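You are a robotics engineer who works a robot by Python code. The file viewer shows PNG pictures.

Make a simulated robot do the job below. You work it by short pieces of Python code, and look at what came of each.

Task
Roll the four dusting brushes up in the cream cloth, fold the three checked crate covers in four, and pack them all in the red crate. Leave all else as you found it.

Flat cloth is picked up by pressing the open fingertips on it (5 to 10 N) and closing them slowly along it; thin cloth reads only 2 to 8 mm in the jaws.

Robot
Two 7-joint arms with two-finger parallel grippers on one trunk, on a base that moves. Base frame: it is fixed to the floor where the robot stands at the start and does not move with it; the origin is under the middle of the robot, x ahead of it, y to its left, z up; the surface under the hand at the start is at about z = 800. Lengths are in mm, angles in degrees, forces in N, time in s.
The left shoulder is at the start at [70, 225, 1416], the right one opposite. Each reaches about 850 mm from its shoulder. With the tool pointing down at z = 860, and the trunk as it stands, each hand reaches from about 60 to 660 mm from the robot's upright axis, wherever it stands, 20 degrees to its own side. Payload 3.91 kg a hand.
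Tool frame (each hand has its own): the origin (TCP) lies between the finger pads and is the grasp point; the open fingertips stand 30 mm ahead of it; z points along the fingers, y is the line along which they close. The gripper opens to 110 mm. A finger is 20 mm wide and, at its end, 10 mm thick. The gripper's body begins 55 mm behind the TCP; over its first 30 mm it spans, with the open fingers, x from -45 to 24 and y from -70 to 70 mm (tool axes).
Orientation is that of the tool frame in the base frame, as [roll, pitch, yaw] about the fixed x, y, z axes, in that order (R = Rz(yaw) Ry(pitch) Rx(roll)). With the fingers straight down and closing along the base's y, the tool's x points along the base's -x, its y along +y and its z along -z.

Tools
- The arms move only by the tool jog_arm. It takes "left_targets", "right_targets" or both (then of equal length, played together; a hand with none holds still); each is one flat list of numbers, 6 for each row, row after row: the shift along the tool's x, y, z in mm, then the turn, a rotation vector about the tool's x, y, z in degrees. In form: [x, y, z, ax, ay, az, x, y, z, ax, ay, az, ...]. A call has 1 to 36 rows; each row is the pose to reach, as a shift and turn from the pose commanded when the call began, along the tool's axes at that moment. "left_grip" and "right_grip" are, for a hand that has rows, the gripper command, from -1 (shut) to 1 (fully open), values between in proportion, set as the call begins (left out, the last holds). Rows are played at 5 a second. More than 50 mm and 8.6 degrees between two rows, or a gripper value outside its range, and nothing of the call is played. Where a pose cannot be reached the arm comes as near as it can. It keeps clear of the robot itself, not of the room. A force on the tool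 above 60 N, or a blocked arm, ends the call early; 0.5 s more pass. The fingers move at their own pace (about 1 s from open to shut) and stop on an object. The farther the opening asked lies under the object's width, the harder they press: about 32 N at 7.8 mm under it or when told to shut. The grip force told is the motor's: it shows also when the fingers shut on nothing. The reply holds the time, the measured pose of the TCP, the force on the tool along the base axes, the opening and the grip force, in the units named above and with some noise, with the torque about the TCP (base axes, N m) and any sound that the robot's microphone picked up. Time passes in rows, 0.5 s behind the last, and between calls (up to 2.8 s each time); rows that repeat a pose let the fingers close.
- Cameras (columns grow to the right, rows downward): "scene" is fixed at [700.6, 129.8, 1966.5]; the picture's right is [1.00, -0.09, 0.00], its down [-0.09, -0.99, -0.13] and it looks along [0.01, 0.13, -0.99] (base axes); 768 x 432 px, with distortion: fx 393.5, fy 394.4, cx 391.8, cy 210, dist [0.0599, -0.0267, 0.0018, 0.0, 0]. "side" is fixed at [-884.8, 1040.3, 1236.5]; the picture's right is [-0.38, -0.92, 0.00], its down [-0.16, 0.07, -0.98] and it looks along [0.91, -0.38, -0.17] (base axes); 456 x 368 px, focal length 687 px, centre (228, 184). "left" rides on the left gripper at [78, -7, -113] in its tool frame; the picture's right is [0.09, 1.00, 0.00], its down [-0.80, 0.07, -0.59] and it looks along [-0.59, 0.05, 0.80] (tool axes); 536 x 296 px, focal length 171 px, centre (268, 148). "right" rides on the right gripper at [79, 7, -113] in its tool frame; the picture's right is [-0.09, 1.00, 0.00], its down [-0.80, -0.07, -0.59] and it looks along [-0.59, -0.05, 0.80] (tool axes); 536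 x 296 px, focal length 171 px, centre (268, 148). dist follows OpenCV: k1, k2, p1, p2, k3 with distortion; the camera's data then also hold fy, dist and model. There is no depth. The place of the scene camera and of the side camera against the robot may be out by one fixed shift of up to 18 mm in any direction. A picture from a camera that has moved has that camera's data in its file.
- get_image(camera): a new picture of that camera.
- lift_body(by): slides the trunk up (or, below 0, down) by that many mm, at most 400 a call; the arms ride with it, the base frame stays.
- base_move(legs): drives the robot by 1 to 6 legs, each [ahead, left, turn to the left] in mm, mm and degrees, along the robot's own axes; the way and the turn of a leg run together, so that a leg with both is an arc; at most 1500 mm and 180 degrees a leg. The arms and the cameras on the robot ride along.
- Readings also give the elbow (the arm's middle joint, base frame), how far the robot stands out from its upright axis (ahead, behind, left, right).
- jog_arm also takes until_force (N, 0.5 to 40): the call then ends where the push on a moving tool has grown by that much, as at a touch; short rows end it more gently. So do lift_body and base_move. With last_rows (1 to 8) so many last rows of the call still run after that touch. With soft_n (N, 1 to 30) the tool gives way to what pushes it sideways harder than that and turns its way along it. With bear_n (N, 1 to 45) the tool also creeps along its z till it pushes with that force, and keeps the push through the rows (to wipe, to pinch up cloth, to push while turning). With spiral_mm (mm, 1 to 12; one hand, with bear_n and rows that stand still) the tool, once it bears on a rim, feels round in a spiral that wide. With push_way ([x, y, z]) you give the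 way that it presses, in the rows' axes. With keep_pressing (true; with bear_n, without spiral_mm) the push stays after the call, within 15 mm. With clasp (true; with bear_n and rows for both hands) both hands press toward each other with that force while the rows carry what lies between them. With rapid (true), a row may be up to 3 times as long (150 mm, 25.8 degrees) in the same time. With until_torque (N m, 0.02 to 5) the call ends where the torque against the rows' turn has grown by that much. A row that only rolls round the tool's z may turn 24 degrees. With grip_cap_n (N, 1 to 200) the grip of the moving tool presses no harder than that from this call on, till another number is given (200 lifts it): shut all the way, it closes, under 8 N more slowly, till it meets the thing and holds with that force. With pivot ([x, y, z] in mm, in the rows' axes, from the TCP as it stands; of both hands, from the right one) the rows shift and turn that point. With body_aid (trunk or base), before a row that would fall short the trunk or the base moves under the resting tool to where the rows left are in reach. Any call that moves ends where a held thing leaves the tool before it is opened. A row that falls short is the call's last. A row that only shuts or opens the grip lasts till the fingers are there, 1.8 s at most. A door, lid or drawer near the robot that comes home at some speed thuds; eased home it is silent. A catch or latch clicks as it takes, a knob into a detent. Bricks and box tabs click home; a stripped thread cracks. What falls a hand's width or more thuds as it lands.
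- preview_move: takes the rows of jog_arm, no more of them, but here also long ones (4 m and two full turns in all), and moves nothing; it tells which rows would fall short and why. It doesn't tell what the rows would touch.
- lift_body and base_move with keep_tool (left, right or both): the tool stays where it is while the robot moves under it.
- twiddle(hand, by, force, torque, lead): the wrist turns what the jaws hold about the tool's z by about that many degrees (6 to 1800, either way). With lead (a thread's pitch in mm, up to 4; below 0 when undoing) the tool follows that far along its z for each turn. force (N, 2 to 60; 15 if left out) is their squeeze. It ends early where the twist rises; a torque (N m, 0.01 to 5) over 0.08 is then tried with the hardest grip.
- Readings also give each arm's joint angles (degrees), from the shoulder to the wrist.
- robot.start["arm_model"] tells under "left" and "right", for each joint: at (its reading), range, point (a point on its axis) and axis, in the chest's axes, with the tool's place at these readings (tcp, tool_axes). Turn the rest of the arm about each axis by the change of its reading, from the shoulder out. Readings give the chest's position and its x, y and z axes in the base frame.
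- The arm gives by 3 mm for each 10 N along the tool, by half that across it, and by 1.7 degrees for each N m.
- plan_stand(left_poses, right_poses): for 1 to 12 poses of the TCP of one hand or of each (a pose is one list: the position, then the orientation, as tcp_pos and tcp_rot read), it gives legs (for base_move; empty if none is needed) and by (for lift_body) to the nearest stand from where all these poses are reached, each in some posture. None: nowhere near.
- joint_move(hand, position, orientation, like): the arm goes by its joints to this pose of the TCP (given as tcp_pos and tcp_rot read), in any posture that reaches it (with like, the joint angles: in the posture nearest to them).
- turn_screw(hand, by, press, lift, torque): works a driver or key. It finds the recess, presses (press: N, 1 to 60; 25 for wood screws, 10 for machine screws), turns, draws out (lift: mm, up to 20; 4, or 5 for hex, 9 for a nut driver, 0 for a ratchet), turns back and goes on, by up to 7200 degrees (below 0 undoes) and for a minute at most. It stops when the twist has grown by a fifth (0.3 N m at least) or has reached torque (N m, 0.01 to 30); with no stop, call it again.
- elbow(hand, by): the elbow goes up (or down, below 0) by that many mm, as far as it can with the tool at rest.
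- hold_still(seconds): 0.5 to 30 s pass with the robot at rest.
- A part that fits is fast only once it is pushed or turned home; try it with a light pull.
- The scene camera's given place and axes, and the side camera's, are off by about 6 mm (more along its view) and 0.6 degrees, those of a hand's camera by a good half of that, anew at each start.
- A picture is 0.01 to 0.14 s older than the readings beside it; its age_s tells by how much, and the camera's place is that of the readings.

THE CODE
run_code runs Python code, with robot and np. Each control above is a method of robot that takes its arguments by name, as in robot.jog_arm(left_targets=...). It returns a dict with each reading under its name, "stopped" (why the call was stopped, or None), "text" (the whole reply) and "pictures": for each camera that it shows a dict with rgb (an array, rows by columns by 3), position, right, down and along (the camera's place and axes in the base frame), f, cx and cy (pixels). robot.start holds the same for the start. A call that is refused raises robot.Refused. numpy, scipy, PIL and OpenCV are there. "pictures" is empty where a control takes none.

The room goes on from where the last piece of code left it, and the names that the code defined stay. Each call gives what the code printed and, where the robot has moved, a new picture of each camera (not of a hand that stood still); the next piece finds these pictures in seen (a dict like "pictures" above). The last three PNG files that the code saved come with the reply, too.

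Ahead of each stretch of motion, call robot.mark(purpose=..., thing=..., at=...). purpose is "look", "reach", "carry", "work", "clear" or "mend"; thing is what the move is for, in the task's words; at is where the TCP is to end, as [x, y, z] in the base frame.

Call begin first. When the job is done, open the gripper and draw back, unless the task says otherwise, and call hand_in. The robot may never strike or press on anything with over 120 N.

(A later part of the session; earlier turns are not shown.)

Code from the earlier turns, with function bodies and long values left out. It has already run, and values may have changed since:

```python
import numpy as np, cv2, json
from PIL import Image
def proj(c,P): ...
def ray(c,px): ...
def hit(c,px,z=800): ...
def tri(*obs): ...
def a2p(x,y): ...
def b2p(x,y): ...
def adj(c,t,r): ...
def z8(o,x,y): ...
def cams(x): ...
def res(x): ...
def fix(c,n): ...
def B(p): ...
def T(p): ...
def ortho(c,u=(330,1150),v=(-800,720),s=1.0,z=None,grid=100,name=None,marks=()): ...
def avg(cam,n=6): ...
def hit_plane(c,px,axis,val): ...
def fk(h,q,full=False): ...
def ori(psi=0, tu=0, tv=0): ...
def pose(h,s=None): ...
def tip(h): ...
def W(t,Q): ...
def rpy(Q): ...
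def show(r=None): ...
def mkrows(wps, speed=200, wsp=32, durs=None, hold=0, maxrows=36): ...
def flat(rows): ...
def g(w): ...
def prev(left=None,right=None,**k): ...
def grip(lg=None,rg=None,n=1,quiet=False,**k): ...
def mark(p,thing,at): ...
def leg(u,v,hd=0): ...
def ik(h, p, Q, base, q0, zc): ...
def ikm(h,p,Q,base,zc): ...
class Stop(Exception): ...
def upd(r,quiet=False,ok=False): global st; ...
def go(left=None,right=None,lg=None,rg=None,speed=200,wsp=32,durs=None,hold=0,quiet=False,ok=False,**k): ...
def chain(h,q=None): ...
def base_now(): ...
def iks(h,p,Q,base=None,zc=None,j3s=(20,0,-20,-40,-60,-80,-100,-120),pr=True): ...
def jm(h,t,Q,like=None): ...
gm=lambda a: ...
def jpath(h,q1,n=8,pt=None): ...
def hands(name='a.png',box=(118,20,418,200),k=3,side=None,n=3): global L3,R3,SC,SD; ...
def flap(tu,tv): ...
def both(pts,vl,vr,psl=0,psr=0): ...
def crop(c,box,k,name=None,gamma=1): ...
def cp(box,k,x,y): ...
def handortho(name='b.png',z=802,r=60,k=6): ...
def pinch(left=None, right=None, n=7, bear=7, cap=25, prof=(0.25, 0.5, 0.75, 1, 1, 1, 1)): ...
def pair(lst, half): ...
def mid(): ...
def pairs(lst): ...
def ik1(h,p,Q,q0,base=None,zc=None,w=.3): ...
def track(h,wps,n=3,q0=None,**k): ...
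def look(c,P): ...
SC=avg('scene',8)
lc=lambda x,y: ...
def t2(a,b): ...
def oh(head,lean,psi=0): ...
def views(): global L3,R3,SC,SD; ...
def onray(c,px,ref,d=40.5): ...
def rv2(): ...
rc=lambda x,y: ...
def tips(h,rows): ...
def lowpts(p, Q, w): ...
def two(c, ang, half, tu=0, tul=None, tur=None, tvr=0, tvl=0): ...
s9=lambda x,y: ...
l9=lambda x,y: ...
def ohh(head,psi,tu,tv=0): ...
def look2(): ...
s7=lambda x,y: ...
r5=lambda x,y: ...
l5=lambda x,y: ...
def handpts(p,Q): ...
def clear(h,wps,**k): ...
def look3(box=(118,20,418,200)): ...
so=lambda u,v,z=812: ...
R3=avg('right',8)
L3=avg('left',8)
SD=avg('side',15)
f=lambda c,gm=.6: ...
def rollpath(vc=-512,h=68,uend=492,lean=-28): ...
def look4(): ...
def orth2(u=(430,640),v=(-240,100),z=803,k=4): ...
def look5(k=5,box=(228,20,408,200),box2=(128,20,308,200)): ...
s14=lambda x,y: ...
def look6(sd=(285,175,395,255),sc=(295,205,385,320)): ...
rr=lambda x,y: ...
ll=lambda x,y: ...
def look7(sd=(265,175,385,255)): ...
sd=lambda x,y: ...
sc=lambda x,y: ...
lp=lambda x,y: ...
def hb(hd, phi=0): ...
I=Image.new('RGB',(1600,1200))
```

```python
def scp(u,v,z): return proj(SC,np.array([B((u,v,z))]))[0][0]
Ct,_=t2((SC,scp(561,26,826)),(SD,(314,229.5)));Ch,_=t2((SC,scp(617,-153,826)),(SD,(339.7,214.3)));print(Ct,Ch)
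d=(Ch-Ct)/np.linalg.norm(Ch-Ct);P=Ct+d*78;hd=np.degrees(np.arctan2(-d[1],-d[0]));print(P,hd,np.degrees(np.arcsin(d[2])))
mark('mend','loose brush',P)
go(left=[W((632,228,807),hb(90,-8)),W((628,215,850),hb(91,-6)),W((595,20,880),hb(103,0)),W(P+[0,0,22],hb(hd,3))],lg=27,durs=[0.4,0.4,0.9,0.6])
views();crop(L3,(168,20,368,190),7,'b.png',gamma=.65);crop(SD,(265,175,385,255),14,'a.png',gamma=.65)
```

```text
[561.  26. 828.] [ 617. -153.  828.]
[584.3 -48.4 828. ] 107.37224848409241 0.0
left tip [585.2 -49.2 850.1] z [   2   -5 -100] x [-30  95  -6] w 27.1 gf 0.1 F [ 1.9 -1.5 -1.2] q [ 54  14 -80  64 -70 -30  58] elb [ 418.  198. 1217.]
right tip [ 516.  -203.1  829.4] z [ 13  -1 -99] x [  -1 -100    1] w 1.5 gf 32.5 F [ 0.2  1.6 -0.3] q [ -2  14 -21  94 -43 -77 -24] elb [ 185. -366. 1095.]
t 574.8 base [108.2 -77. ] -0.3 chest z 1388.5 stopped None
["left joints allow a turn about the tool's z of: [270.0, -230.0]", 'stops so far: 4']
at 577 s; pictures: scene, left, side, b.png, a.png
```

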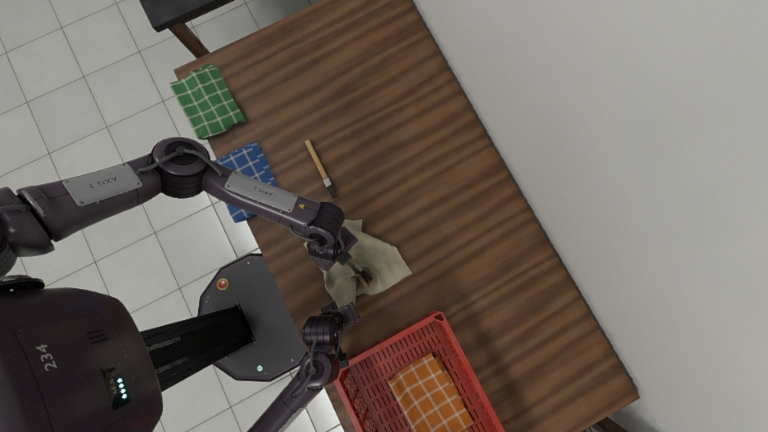

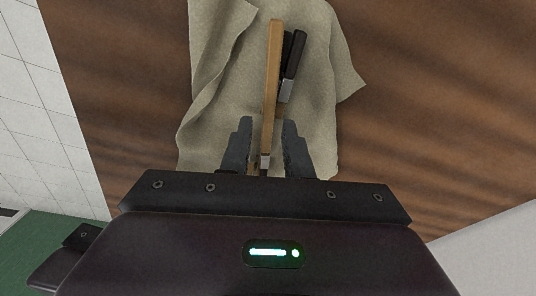

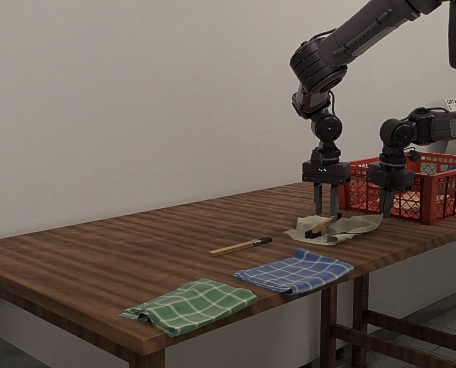

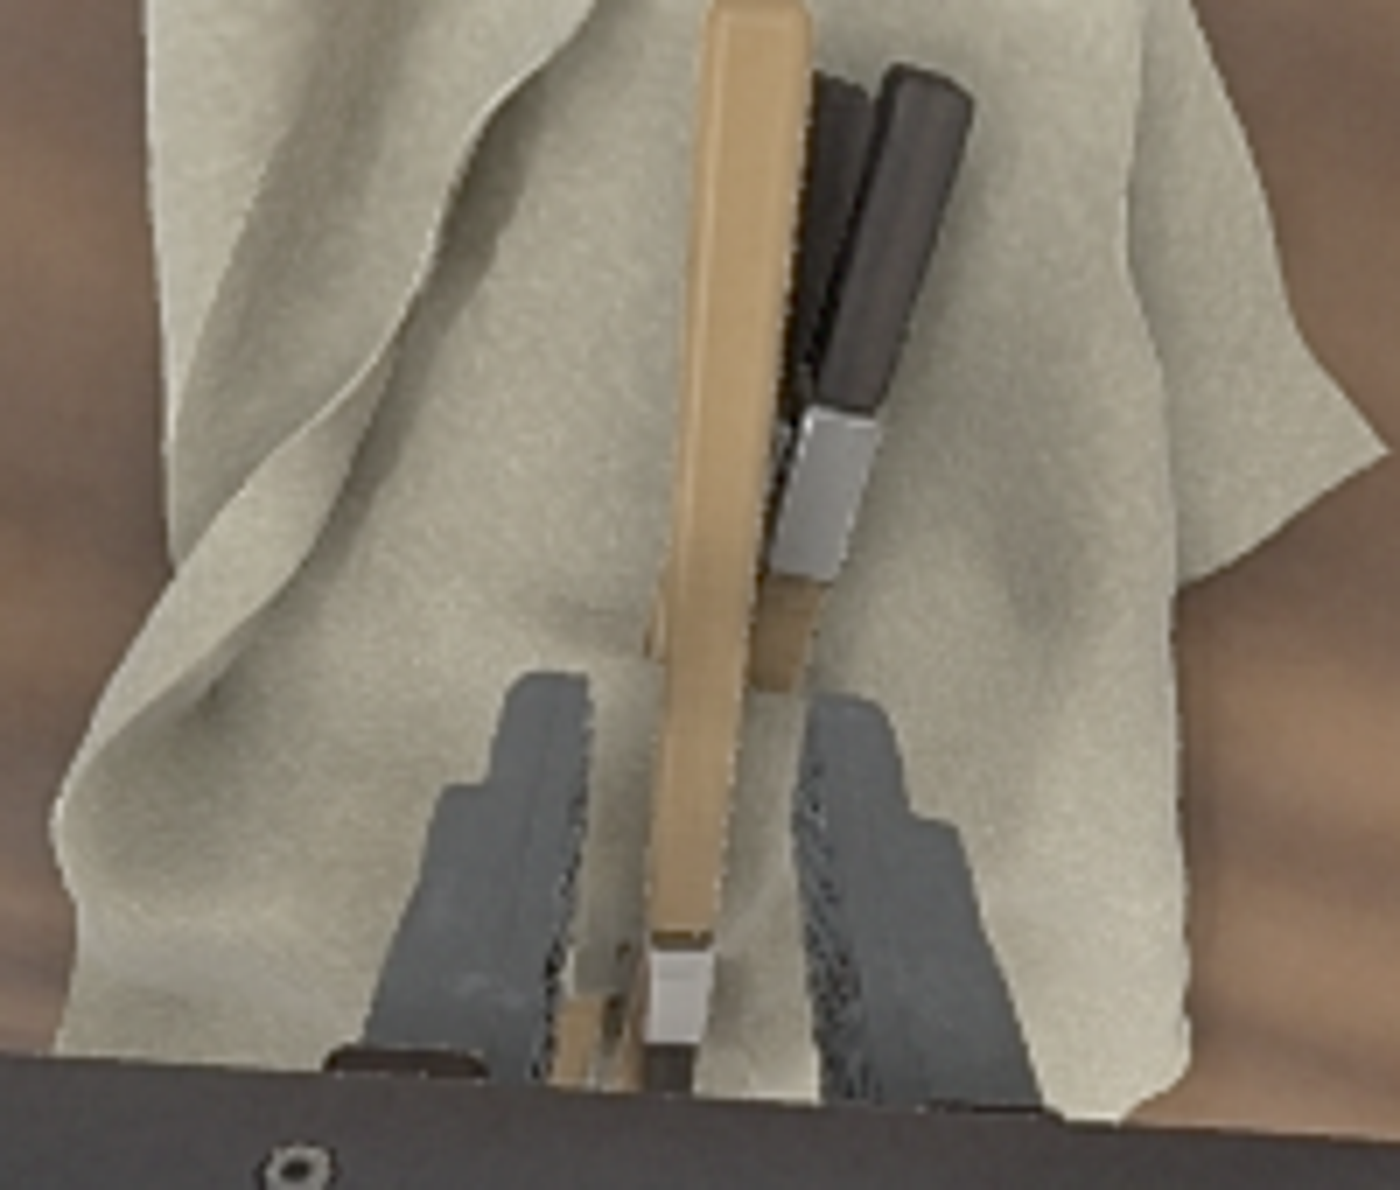

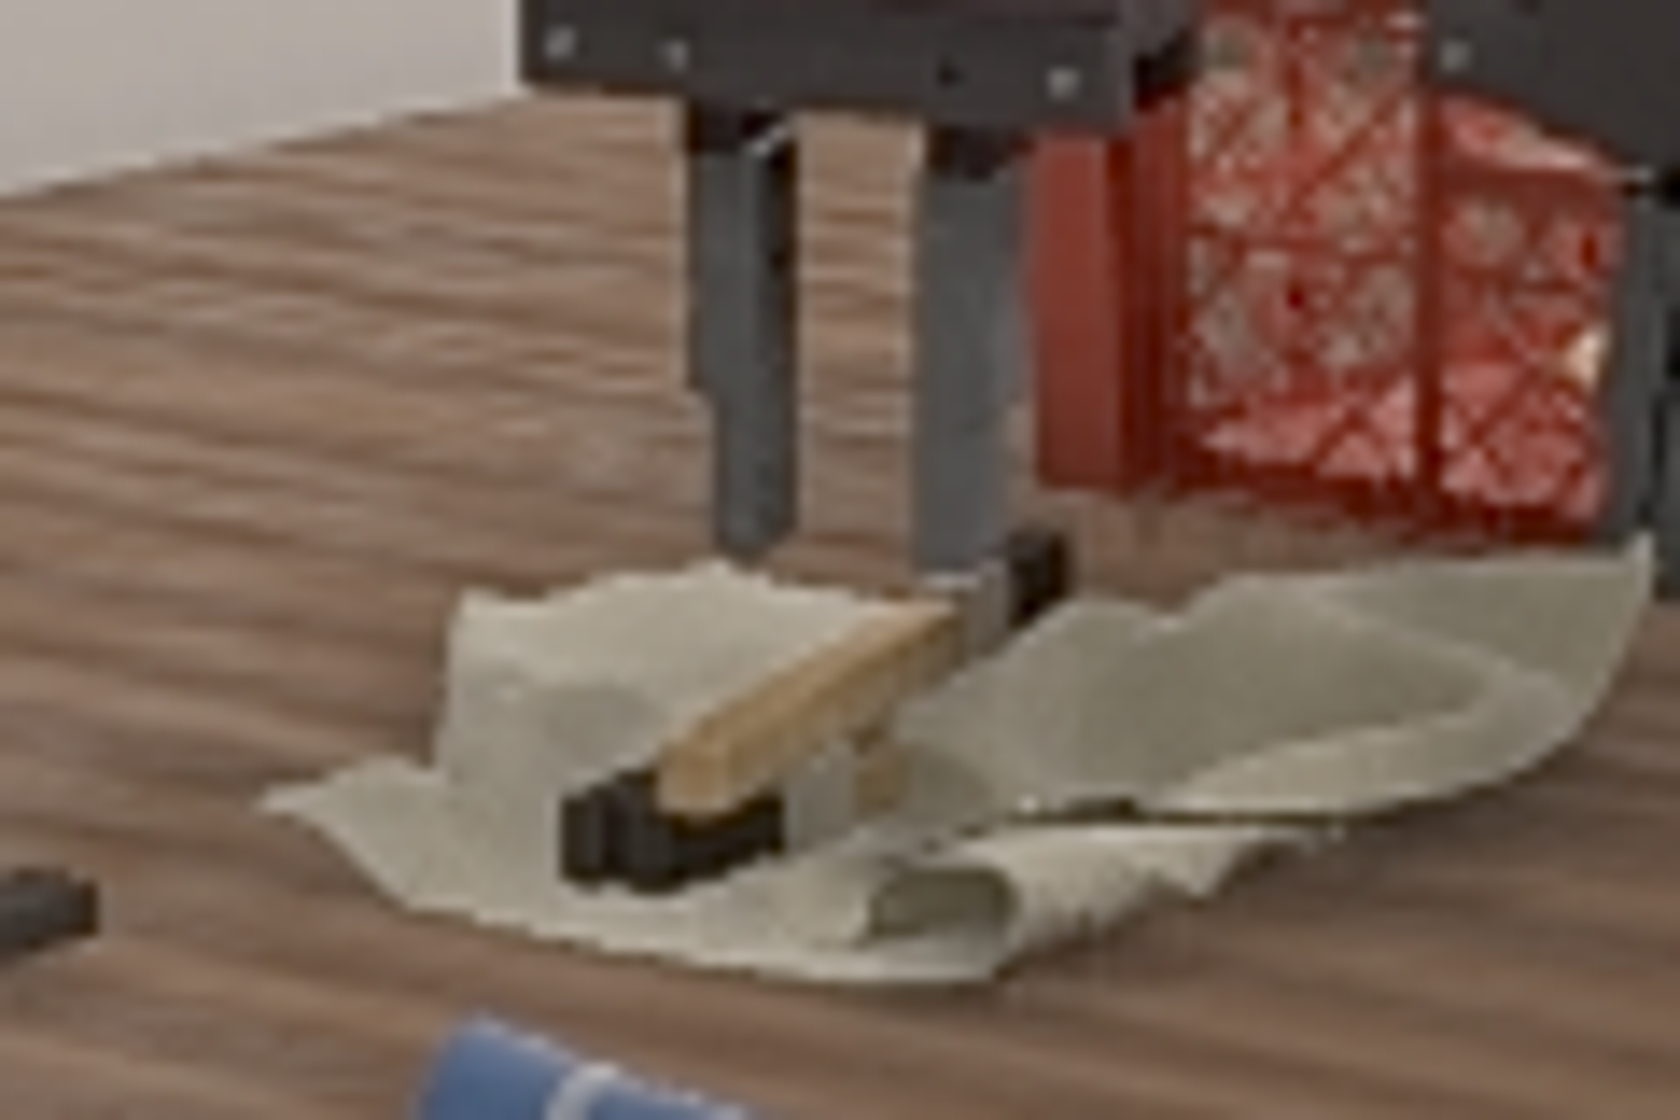

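```python
go(left=[W((583,-43,825.5),hb(107.4,2))],durs=[0.6],quiet=True)
grip(lg=0,grip_cap_n=20)
mark('mend','brush (set beside the cloth)',(602,222,807))
go(left=[W((583,-38,858),hb(106,2)),W((598,170,862),hb(93,2)),W((602,222,830),hb(90,2)),W((602,222,807.3),hb(90,2))],durs=[0.5,0.9,0.5,0.6])
views()
I=Image.new('RGB',(1600,1200))
I.paste(ortho(SC,(490,740),(-230,90),4.8,z=812,grid=20),(0,0))
I.save('a.png')
crop(SD,(215,185,385,270),10,'c.png',gamma=.65)
crop(R3,(130,60,330,190),8,'b.png',gamma=.65)
```

```text
left tip [583.3 -43.1 825.3] z [   1   -3 -100] x [-30  95  -3] w 11.0 gf 19.7 F [ 1.9 -3.3 -2.5] q [ 52  12 -82  59 -67 -30  56] elb [ 414.  190. 1210.]
right tip [ 516.  -203.1  829.4] z [ 13  -1 -99] x [  -1 -100    1] w 1.5 gf 31.8 F [ 0.2  1.4 -0.5] q [ -2  14 -21  94 -43 -77 -24] elb [ 185. -366. 1095.]
t 579.2 base [108.2 -77. ] -0.3 chest z 1388.5 stopped None
["left joints allow a turn about the tool's z of: [270.0, -230.0]", 'stops so far: 4']
left tip [601.7 222.8 808.4] z [   0   -3 -100] x [  0 100  -3] w 11.0 gf 19.8 F [ 3.3 -1.2  2.9] q [ 53  41 -83  62 -60 -13  15] elb [ 368.  329. 1245.]
right tip [ 515.8 -202.2  829.6] z [ 13  -1 -99] x [  -1 -100    1] w 1.5 gf 31.6 F [-0.   0.8 -0.3] q [ -2  14 -21  94 -43 -77 -24] elb [ 185. -366. 1095.]
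t 582.9 base [108.1 -77. ] -0.3 chest z 1388.0 stopped None
["left joints allow a turn about the tool's z of: [220.0, -330.0]", 'stops so far: 4']
at 583 s; pictures: scene, left, side, a.png, c.png, b.png
```

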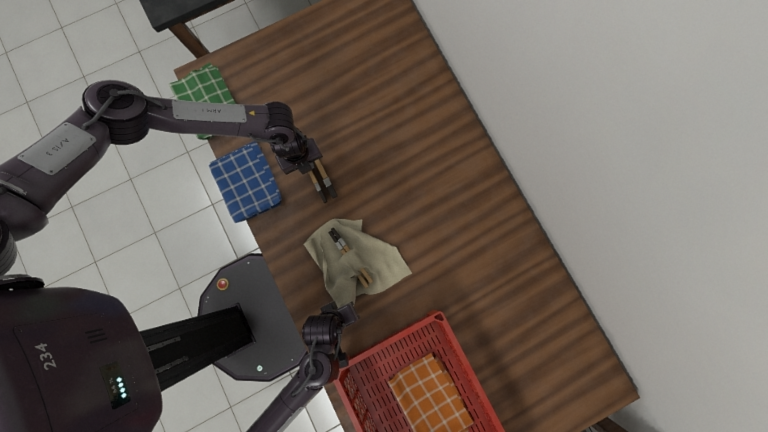

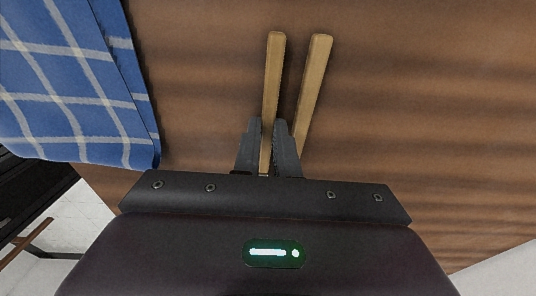

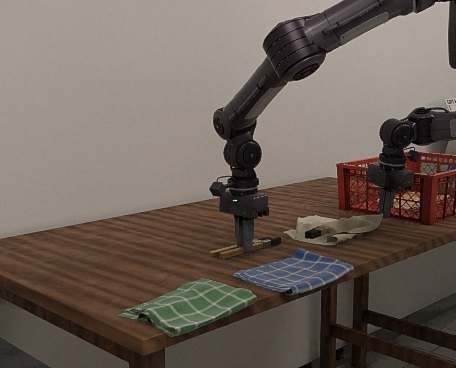

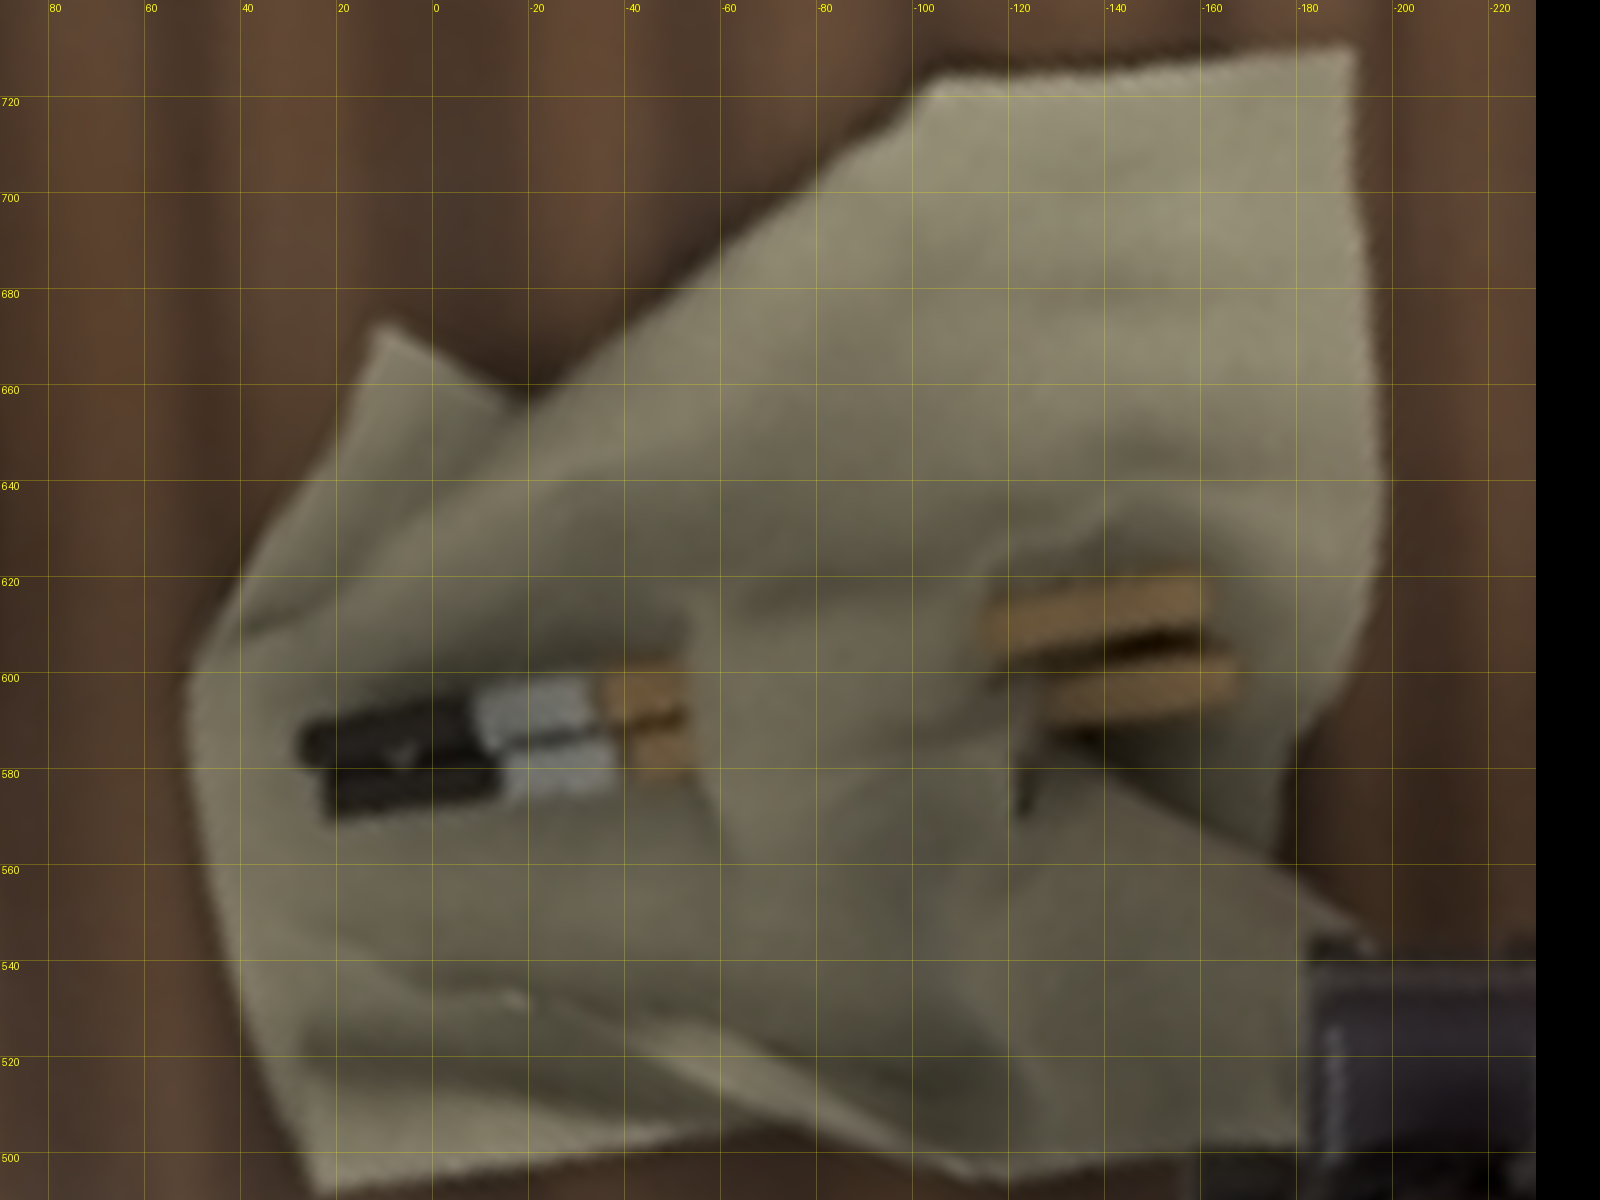

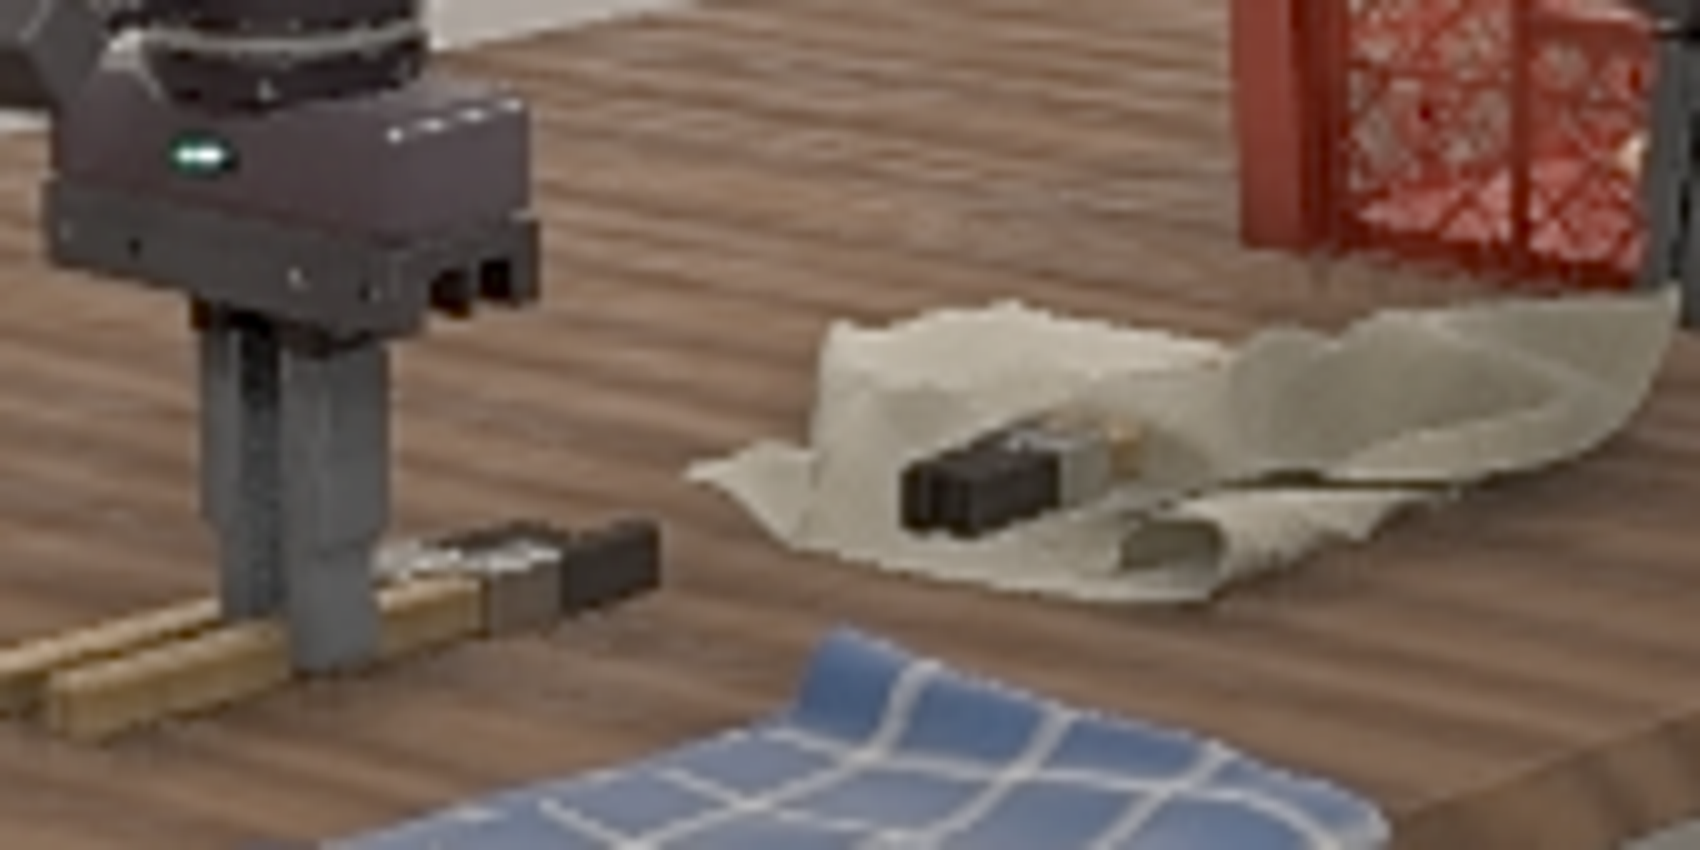

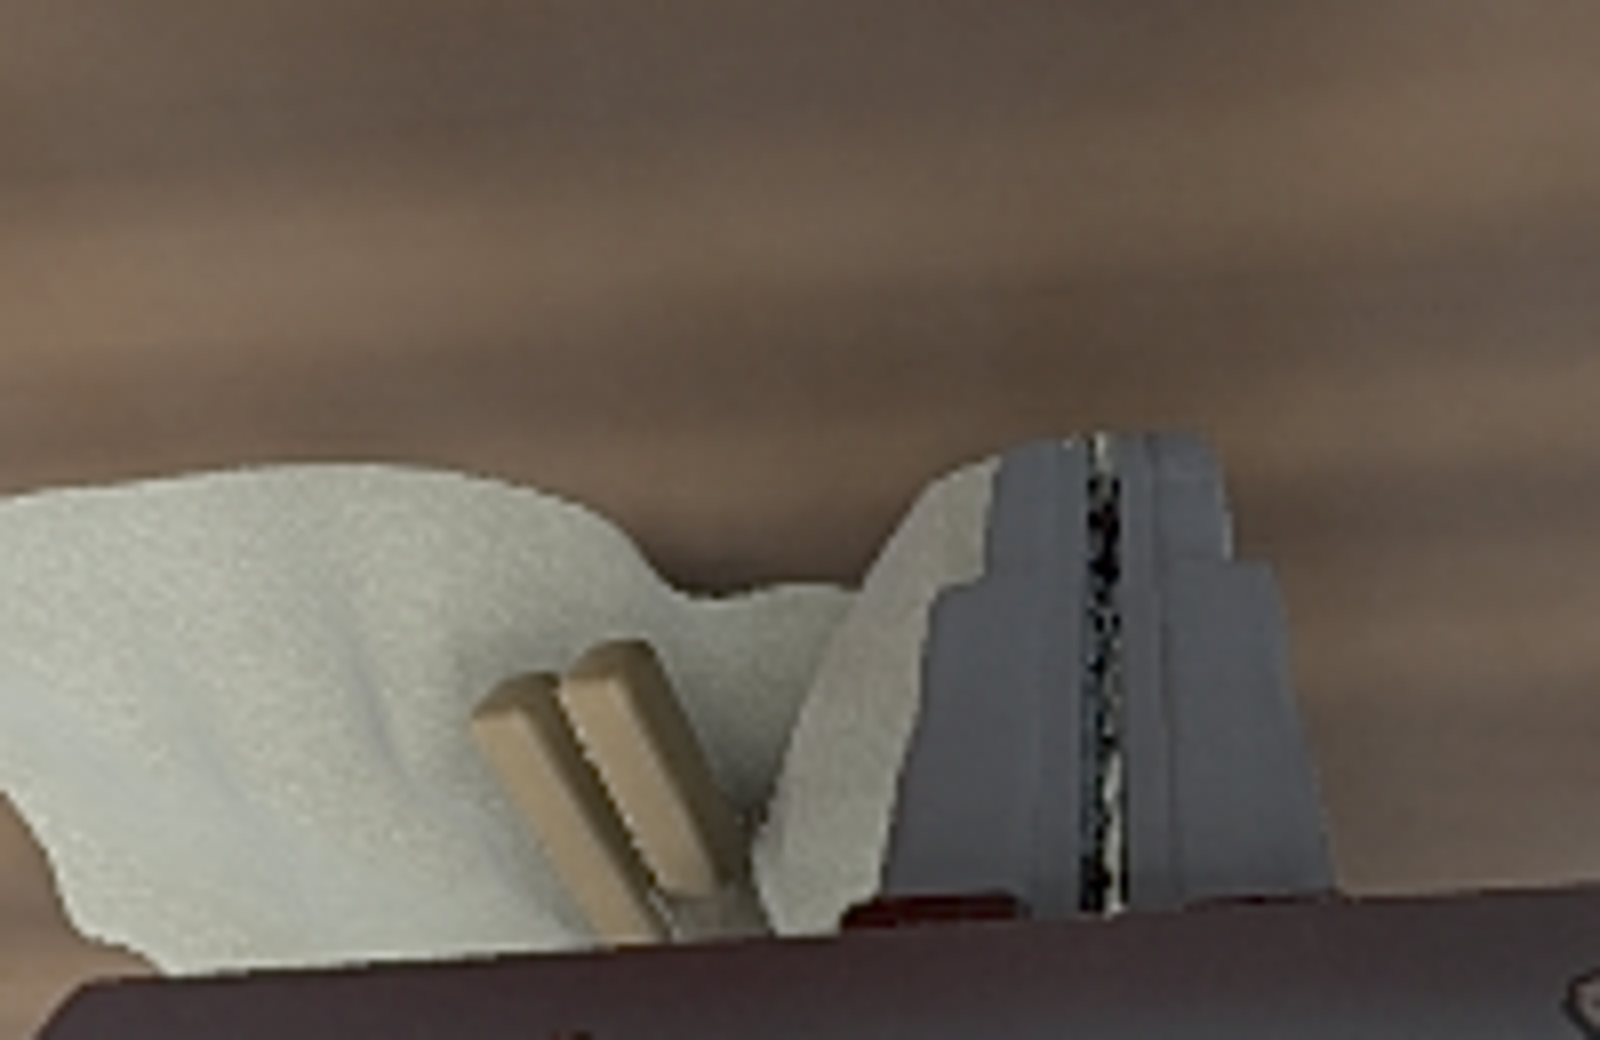

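```python
mark('mend','two brushes threaded through the cloth',(586,-24,830))
go(left=[W((602,222,809),hb(90,2)),W((601,215,848),hb(91,2))],right=[W((530,-200,838),ori(90,8,0)),W((560,-196,848),ori(90,7,0))],lg=18,durs=[0.4,0.4],quiet=True)
go(left=[W((588,30,868),hb(97,2)),W((586,-20,848),hb(98.5,2)),W((586,-23,830),hb(98.5,2))],right=[W((615,-186,842),ori(90,4,0)),W((623,-184,818),ori(90,3,0)),W((623,-184,801),ori(90,3,0))],lg=42,durs=[0.8,0.5,0.6],hold=2)
look7();crop(L3,(168,20,368,190),7,'c.png',gamma=.65)
```

```text
left tip [586.7 -23.5 829.4] z [   1   -3 -100] x [-15  99  -3] w 42.0 gf 0.0 F [ 3.2  0.4 -0.2] q [ 54  15 -84  62 -67 -27  48] elb [ 418.  206. 1218.]
right tip [ 624.  -185.   803.1] z [   5    0 -100] x [   0 -100    0] w 1.5 gf 32.4 F [-0.8  0.9  7.1] q [ 22   5 -22  61 -39 -72 -33] elb [ 303. -319. 1116.]
t 588.2 base [108.2 -77. ] -0.3 chest z 1387.7 stopped None
["left joints allow a turn about the tool's z of: [260.0, -250.0]", "right joints allow a turn about the tool's z of: [120.0, -240.0]", 'stops so far: 4']
at 588 s; pictures: scene, right, left, side, a.png, b.png, c.png
```

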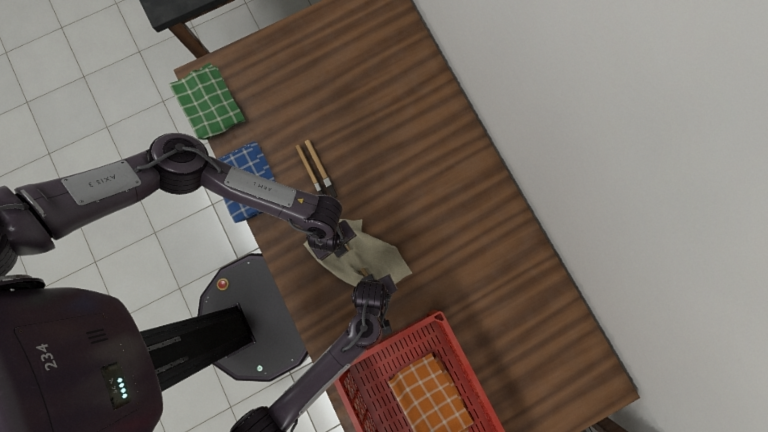

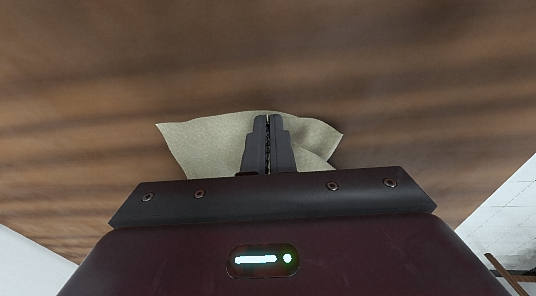

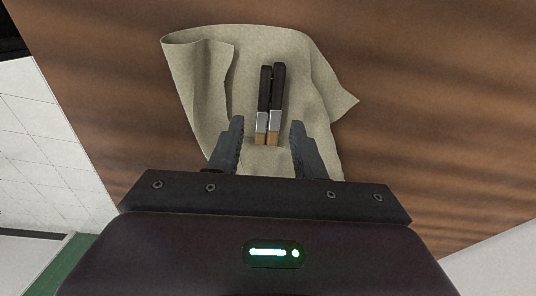

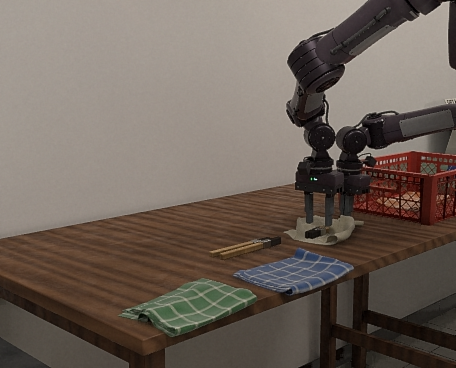

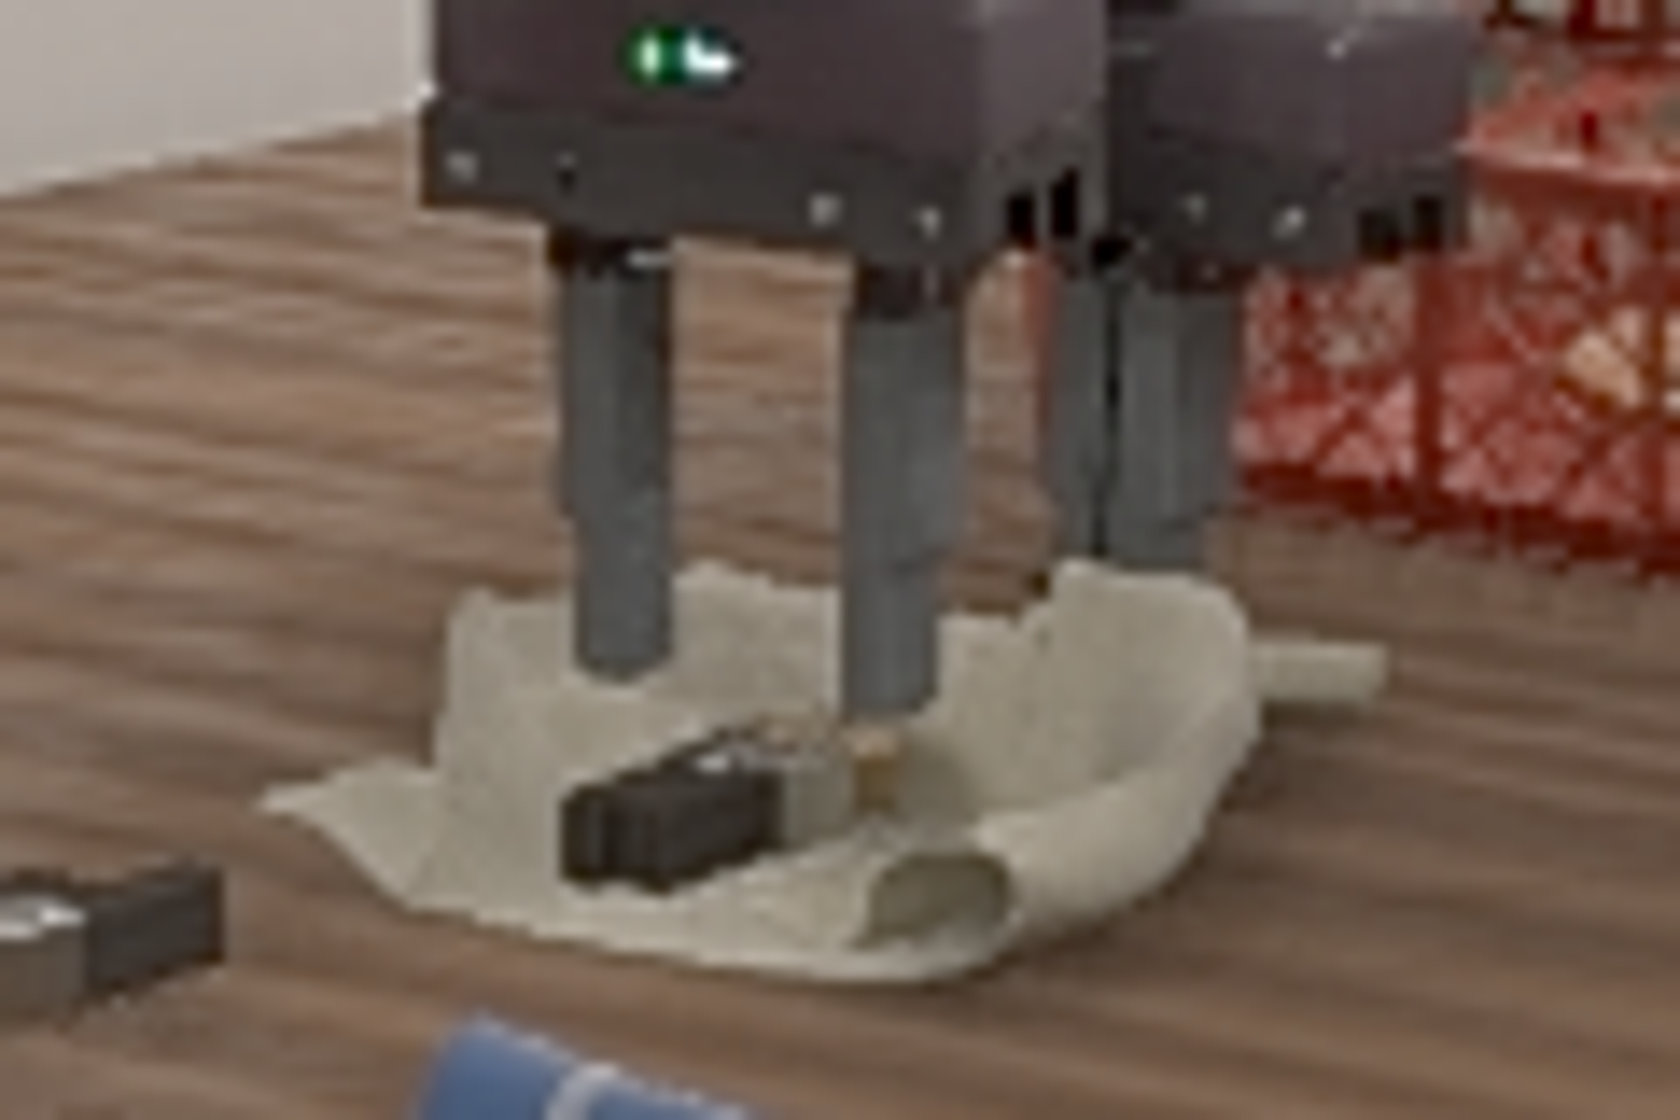

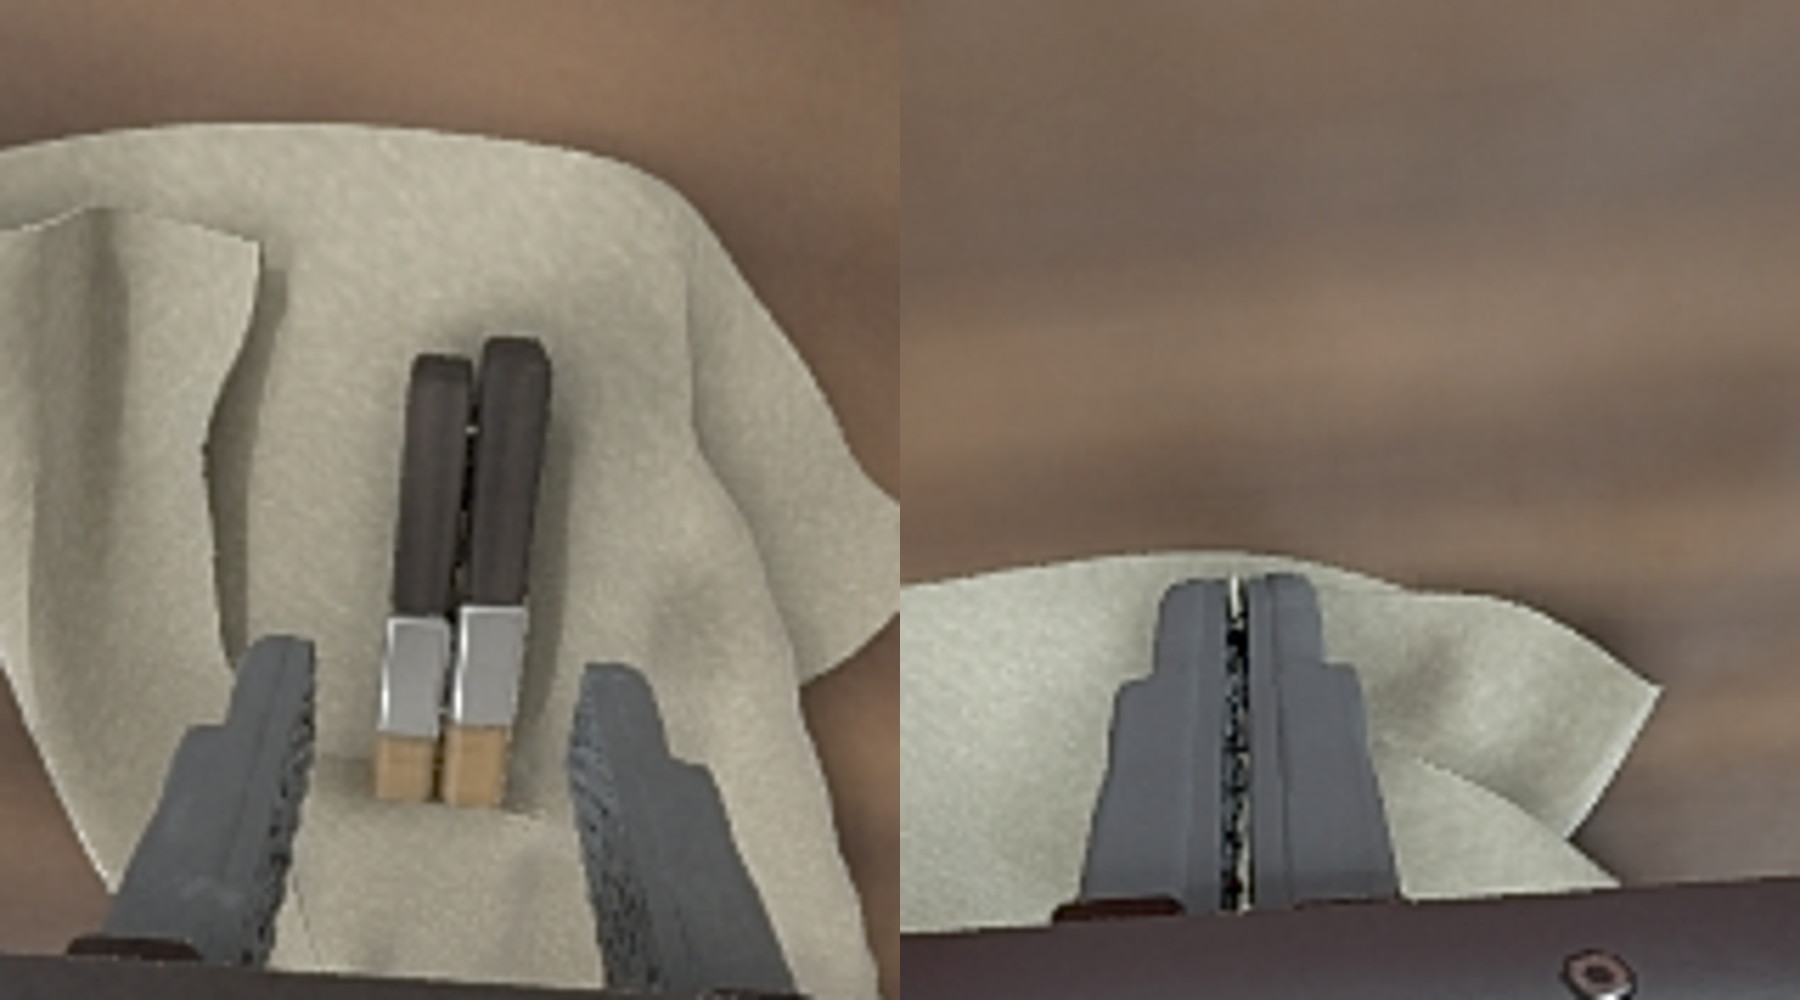

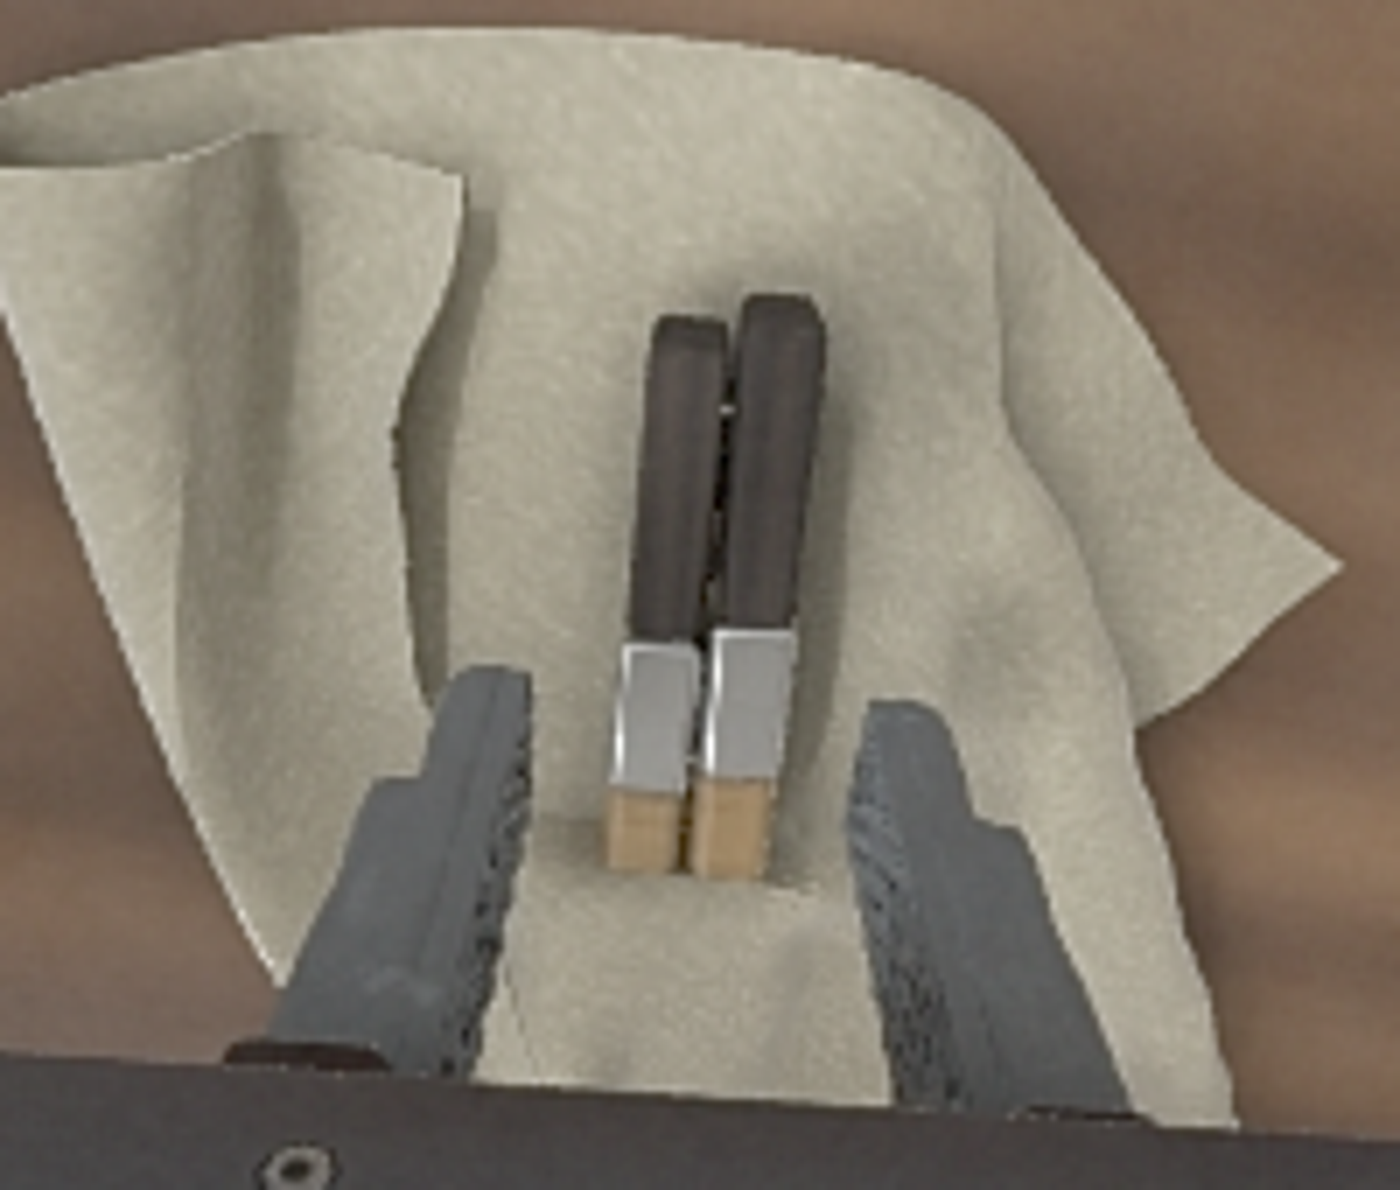

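```python
go(left=[W((586.3,-23,807),hb(98.5,1))],durs=[0.6],quiet=True)
grip(lg=0,grip_cap_n=25)
mark('mend','two brushes threaded through the cloth',(566,110,818))
go(left=[W((583,-1,812),hb(98.5,0)),W((566,110,818),hb(98.5,0))],durs=[0.8,3.0],until_force=14)
look7(sd=(235,175,385,265))
crop(SC,(290,170,420,310),9,'c.png',gamma=.75)
```

```text
left tip [586.5 -21.7 807.5] z [   0   -2 -100] x [-15  99  -2] w 22.9 gf 23.5 F [3.4 0.2 1.1] q [ 53  12 -85  57 -64 -26  45] elb [ 416.  194. 1212.]
right tip [ 624.1 -185.1  803.1] z [   5    0 -100] x [   0 -100    0] w 1.5 gf 31.7 F [-0.6  0.8  6.7] q [ 22   5 -22  61 -39 -72 -33] elb [ 303. -319. 1116.]
t 594.4 base [108.2 -77. ] -0.3 chest z 1387.7 stopped None
["left joints allow a turn about the tool's z of: [260.0, -240.0]", 'stops so far: 4']
left tip [566.8 110.4 817.7] z [   0    0 -100] x [-14  99   0] w 22.9 gf 23.9 F [ 2.5 -2.8 -1.3] q [ 52  34 -85  74 -64 -24  41] elb [ 383.  301. 1232.]
right tip [ 624.3 -183.7  803.1] z [   5    0 -100] x [   0 -100    0] w 1.5 gf 32.6 F [-0.2  2.1  6.2] q [ 22   5 -22  60 -39 -72 -33] elb [ 303. -319. 1117.]
t 600.6 base [108.1 -77. ] -0.3 chest z 1388.3 stopped None
["left joints allow a turn about the tool's z of: [240.0, -300.0]", 'stops so far: 4']
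at 604 s; pictures: scene, left, side, b.png, c.png
```

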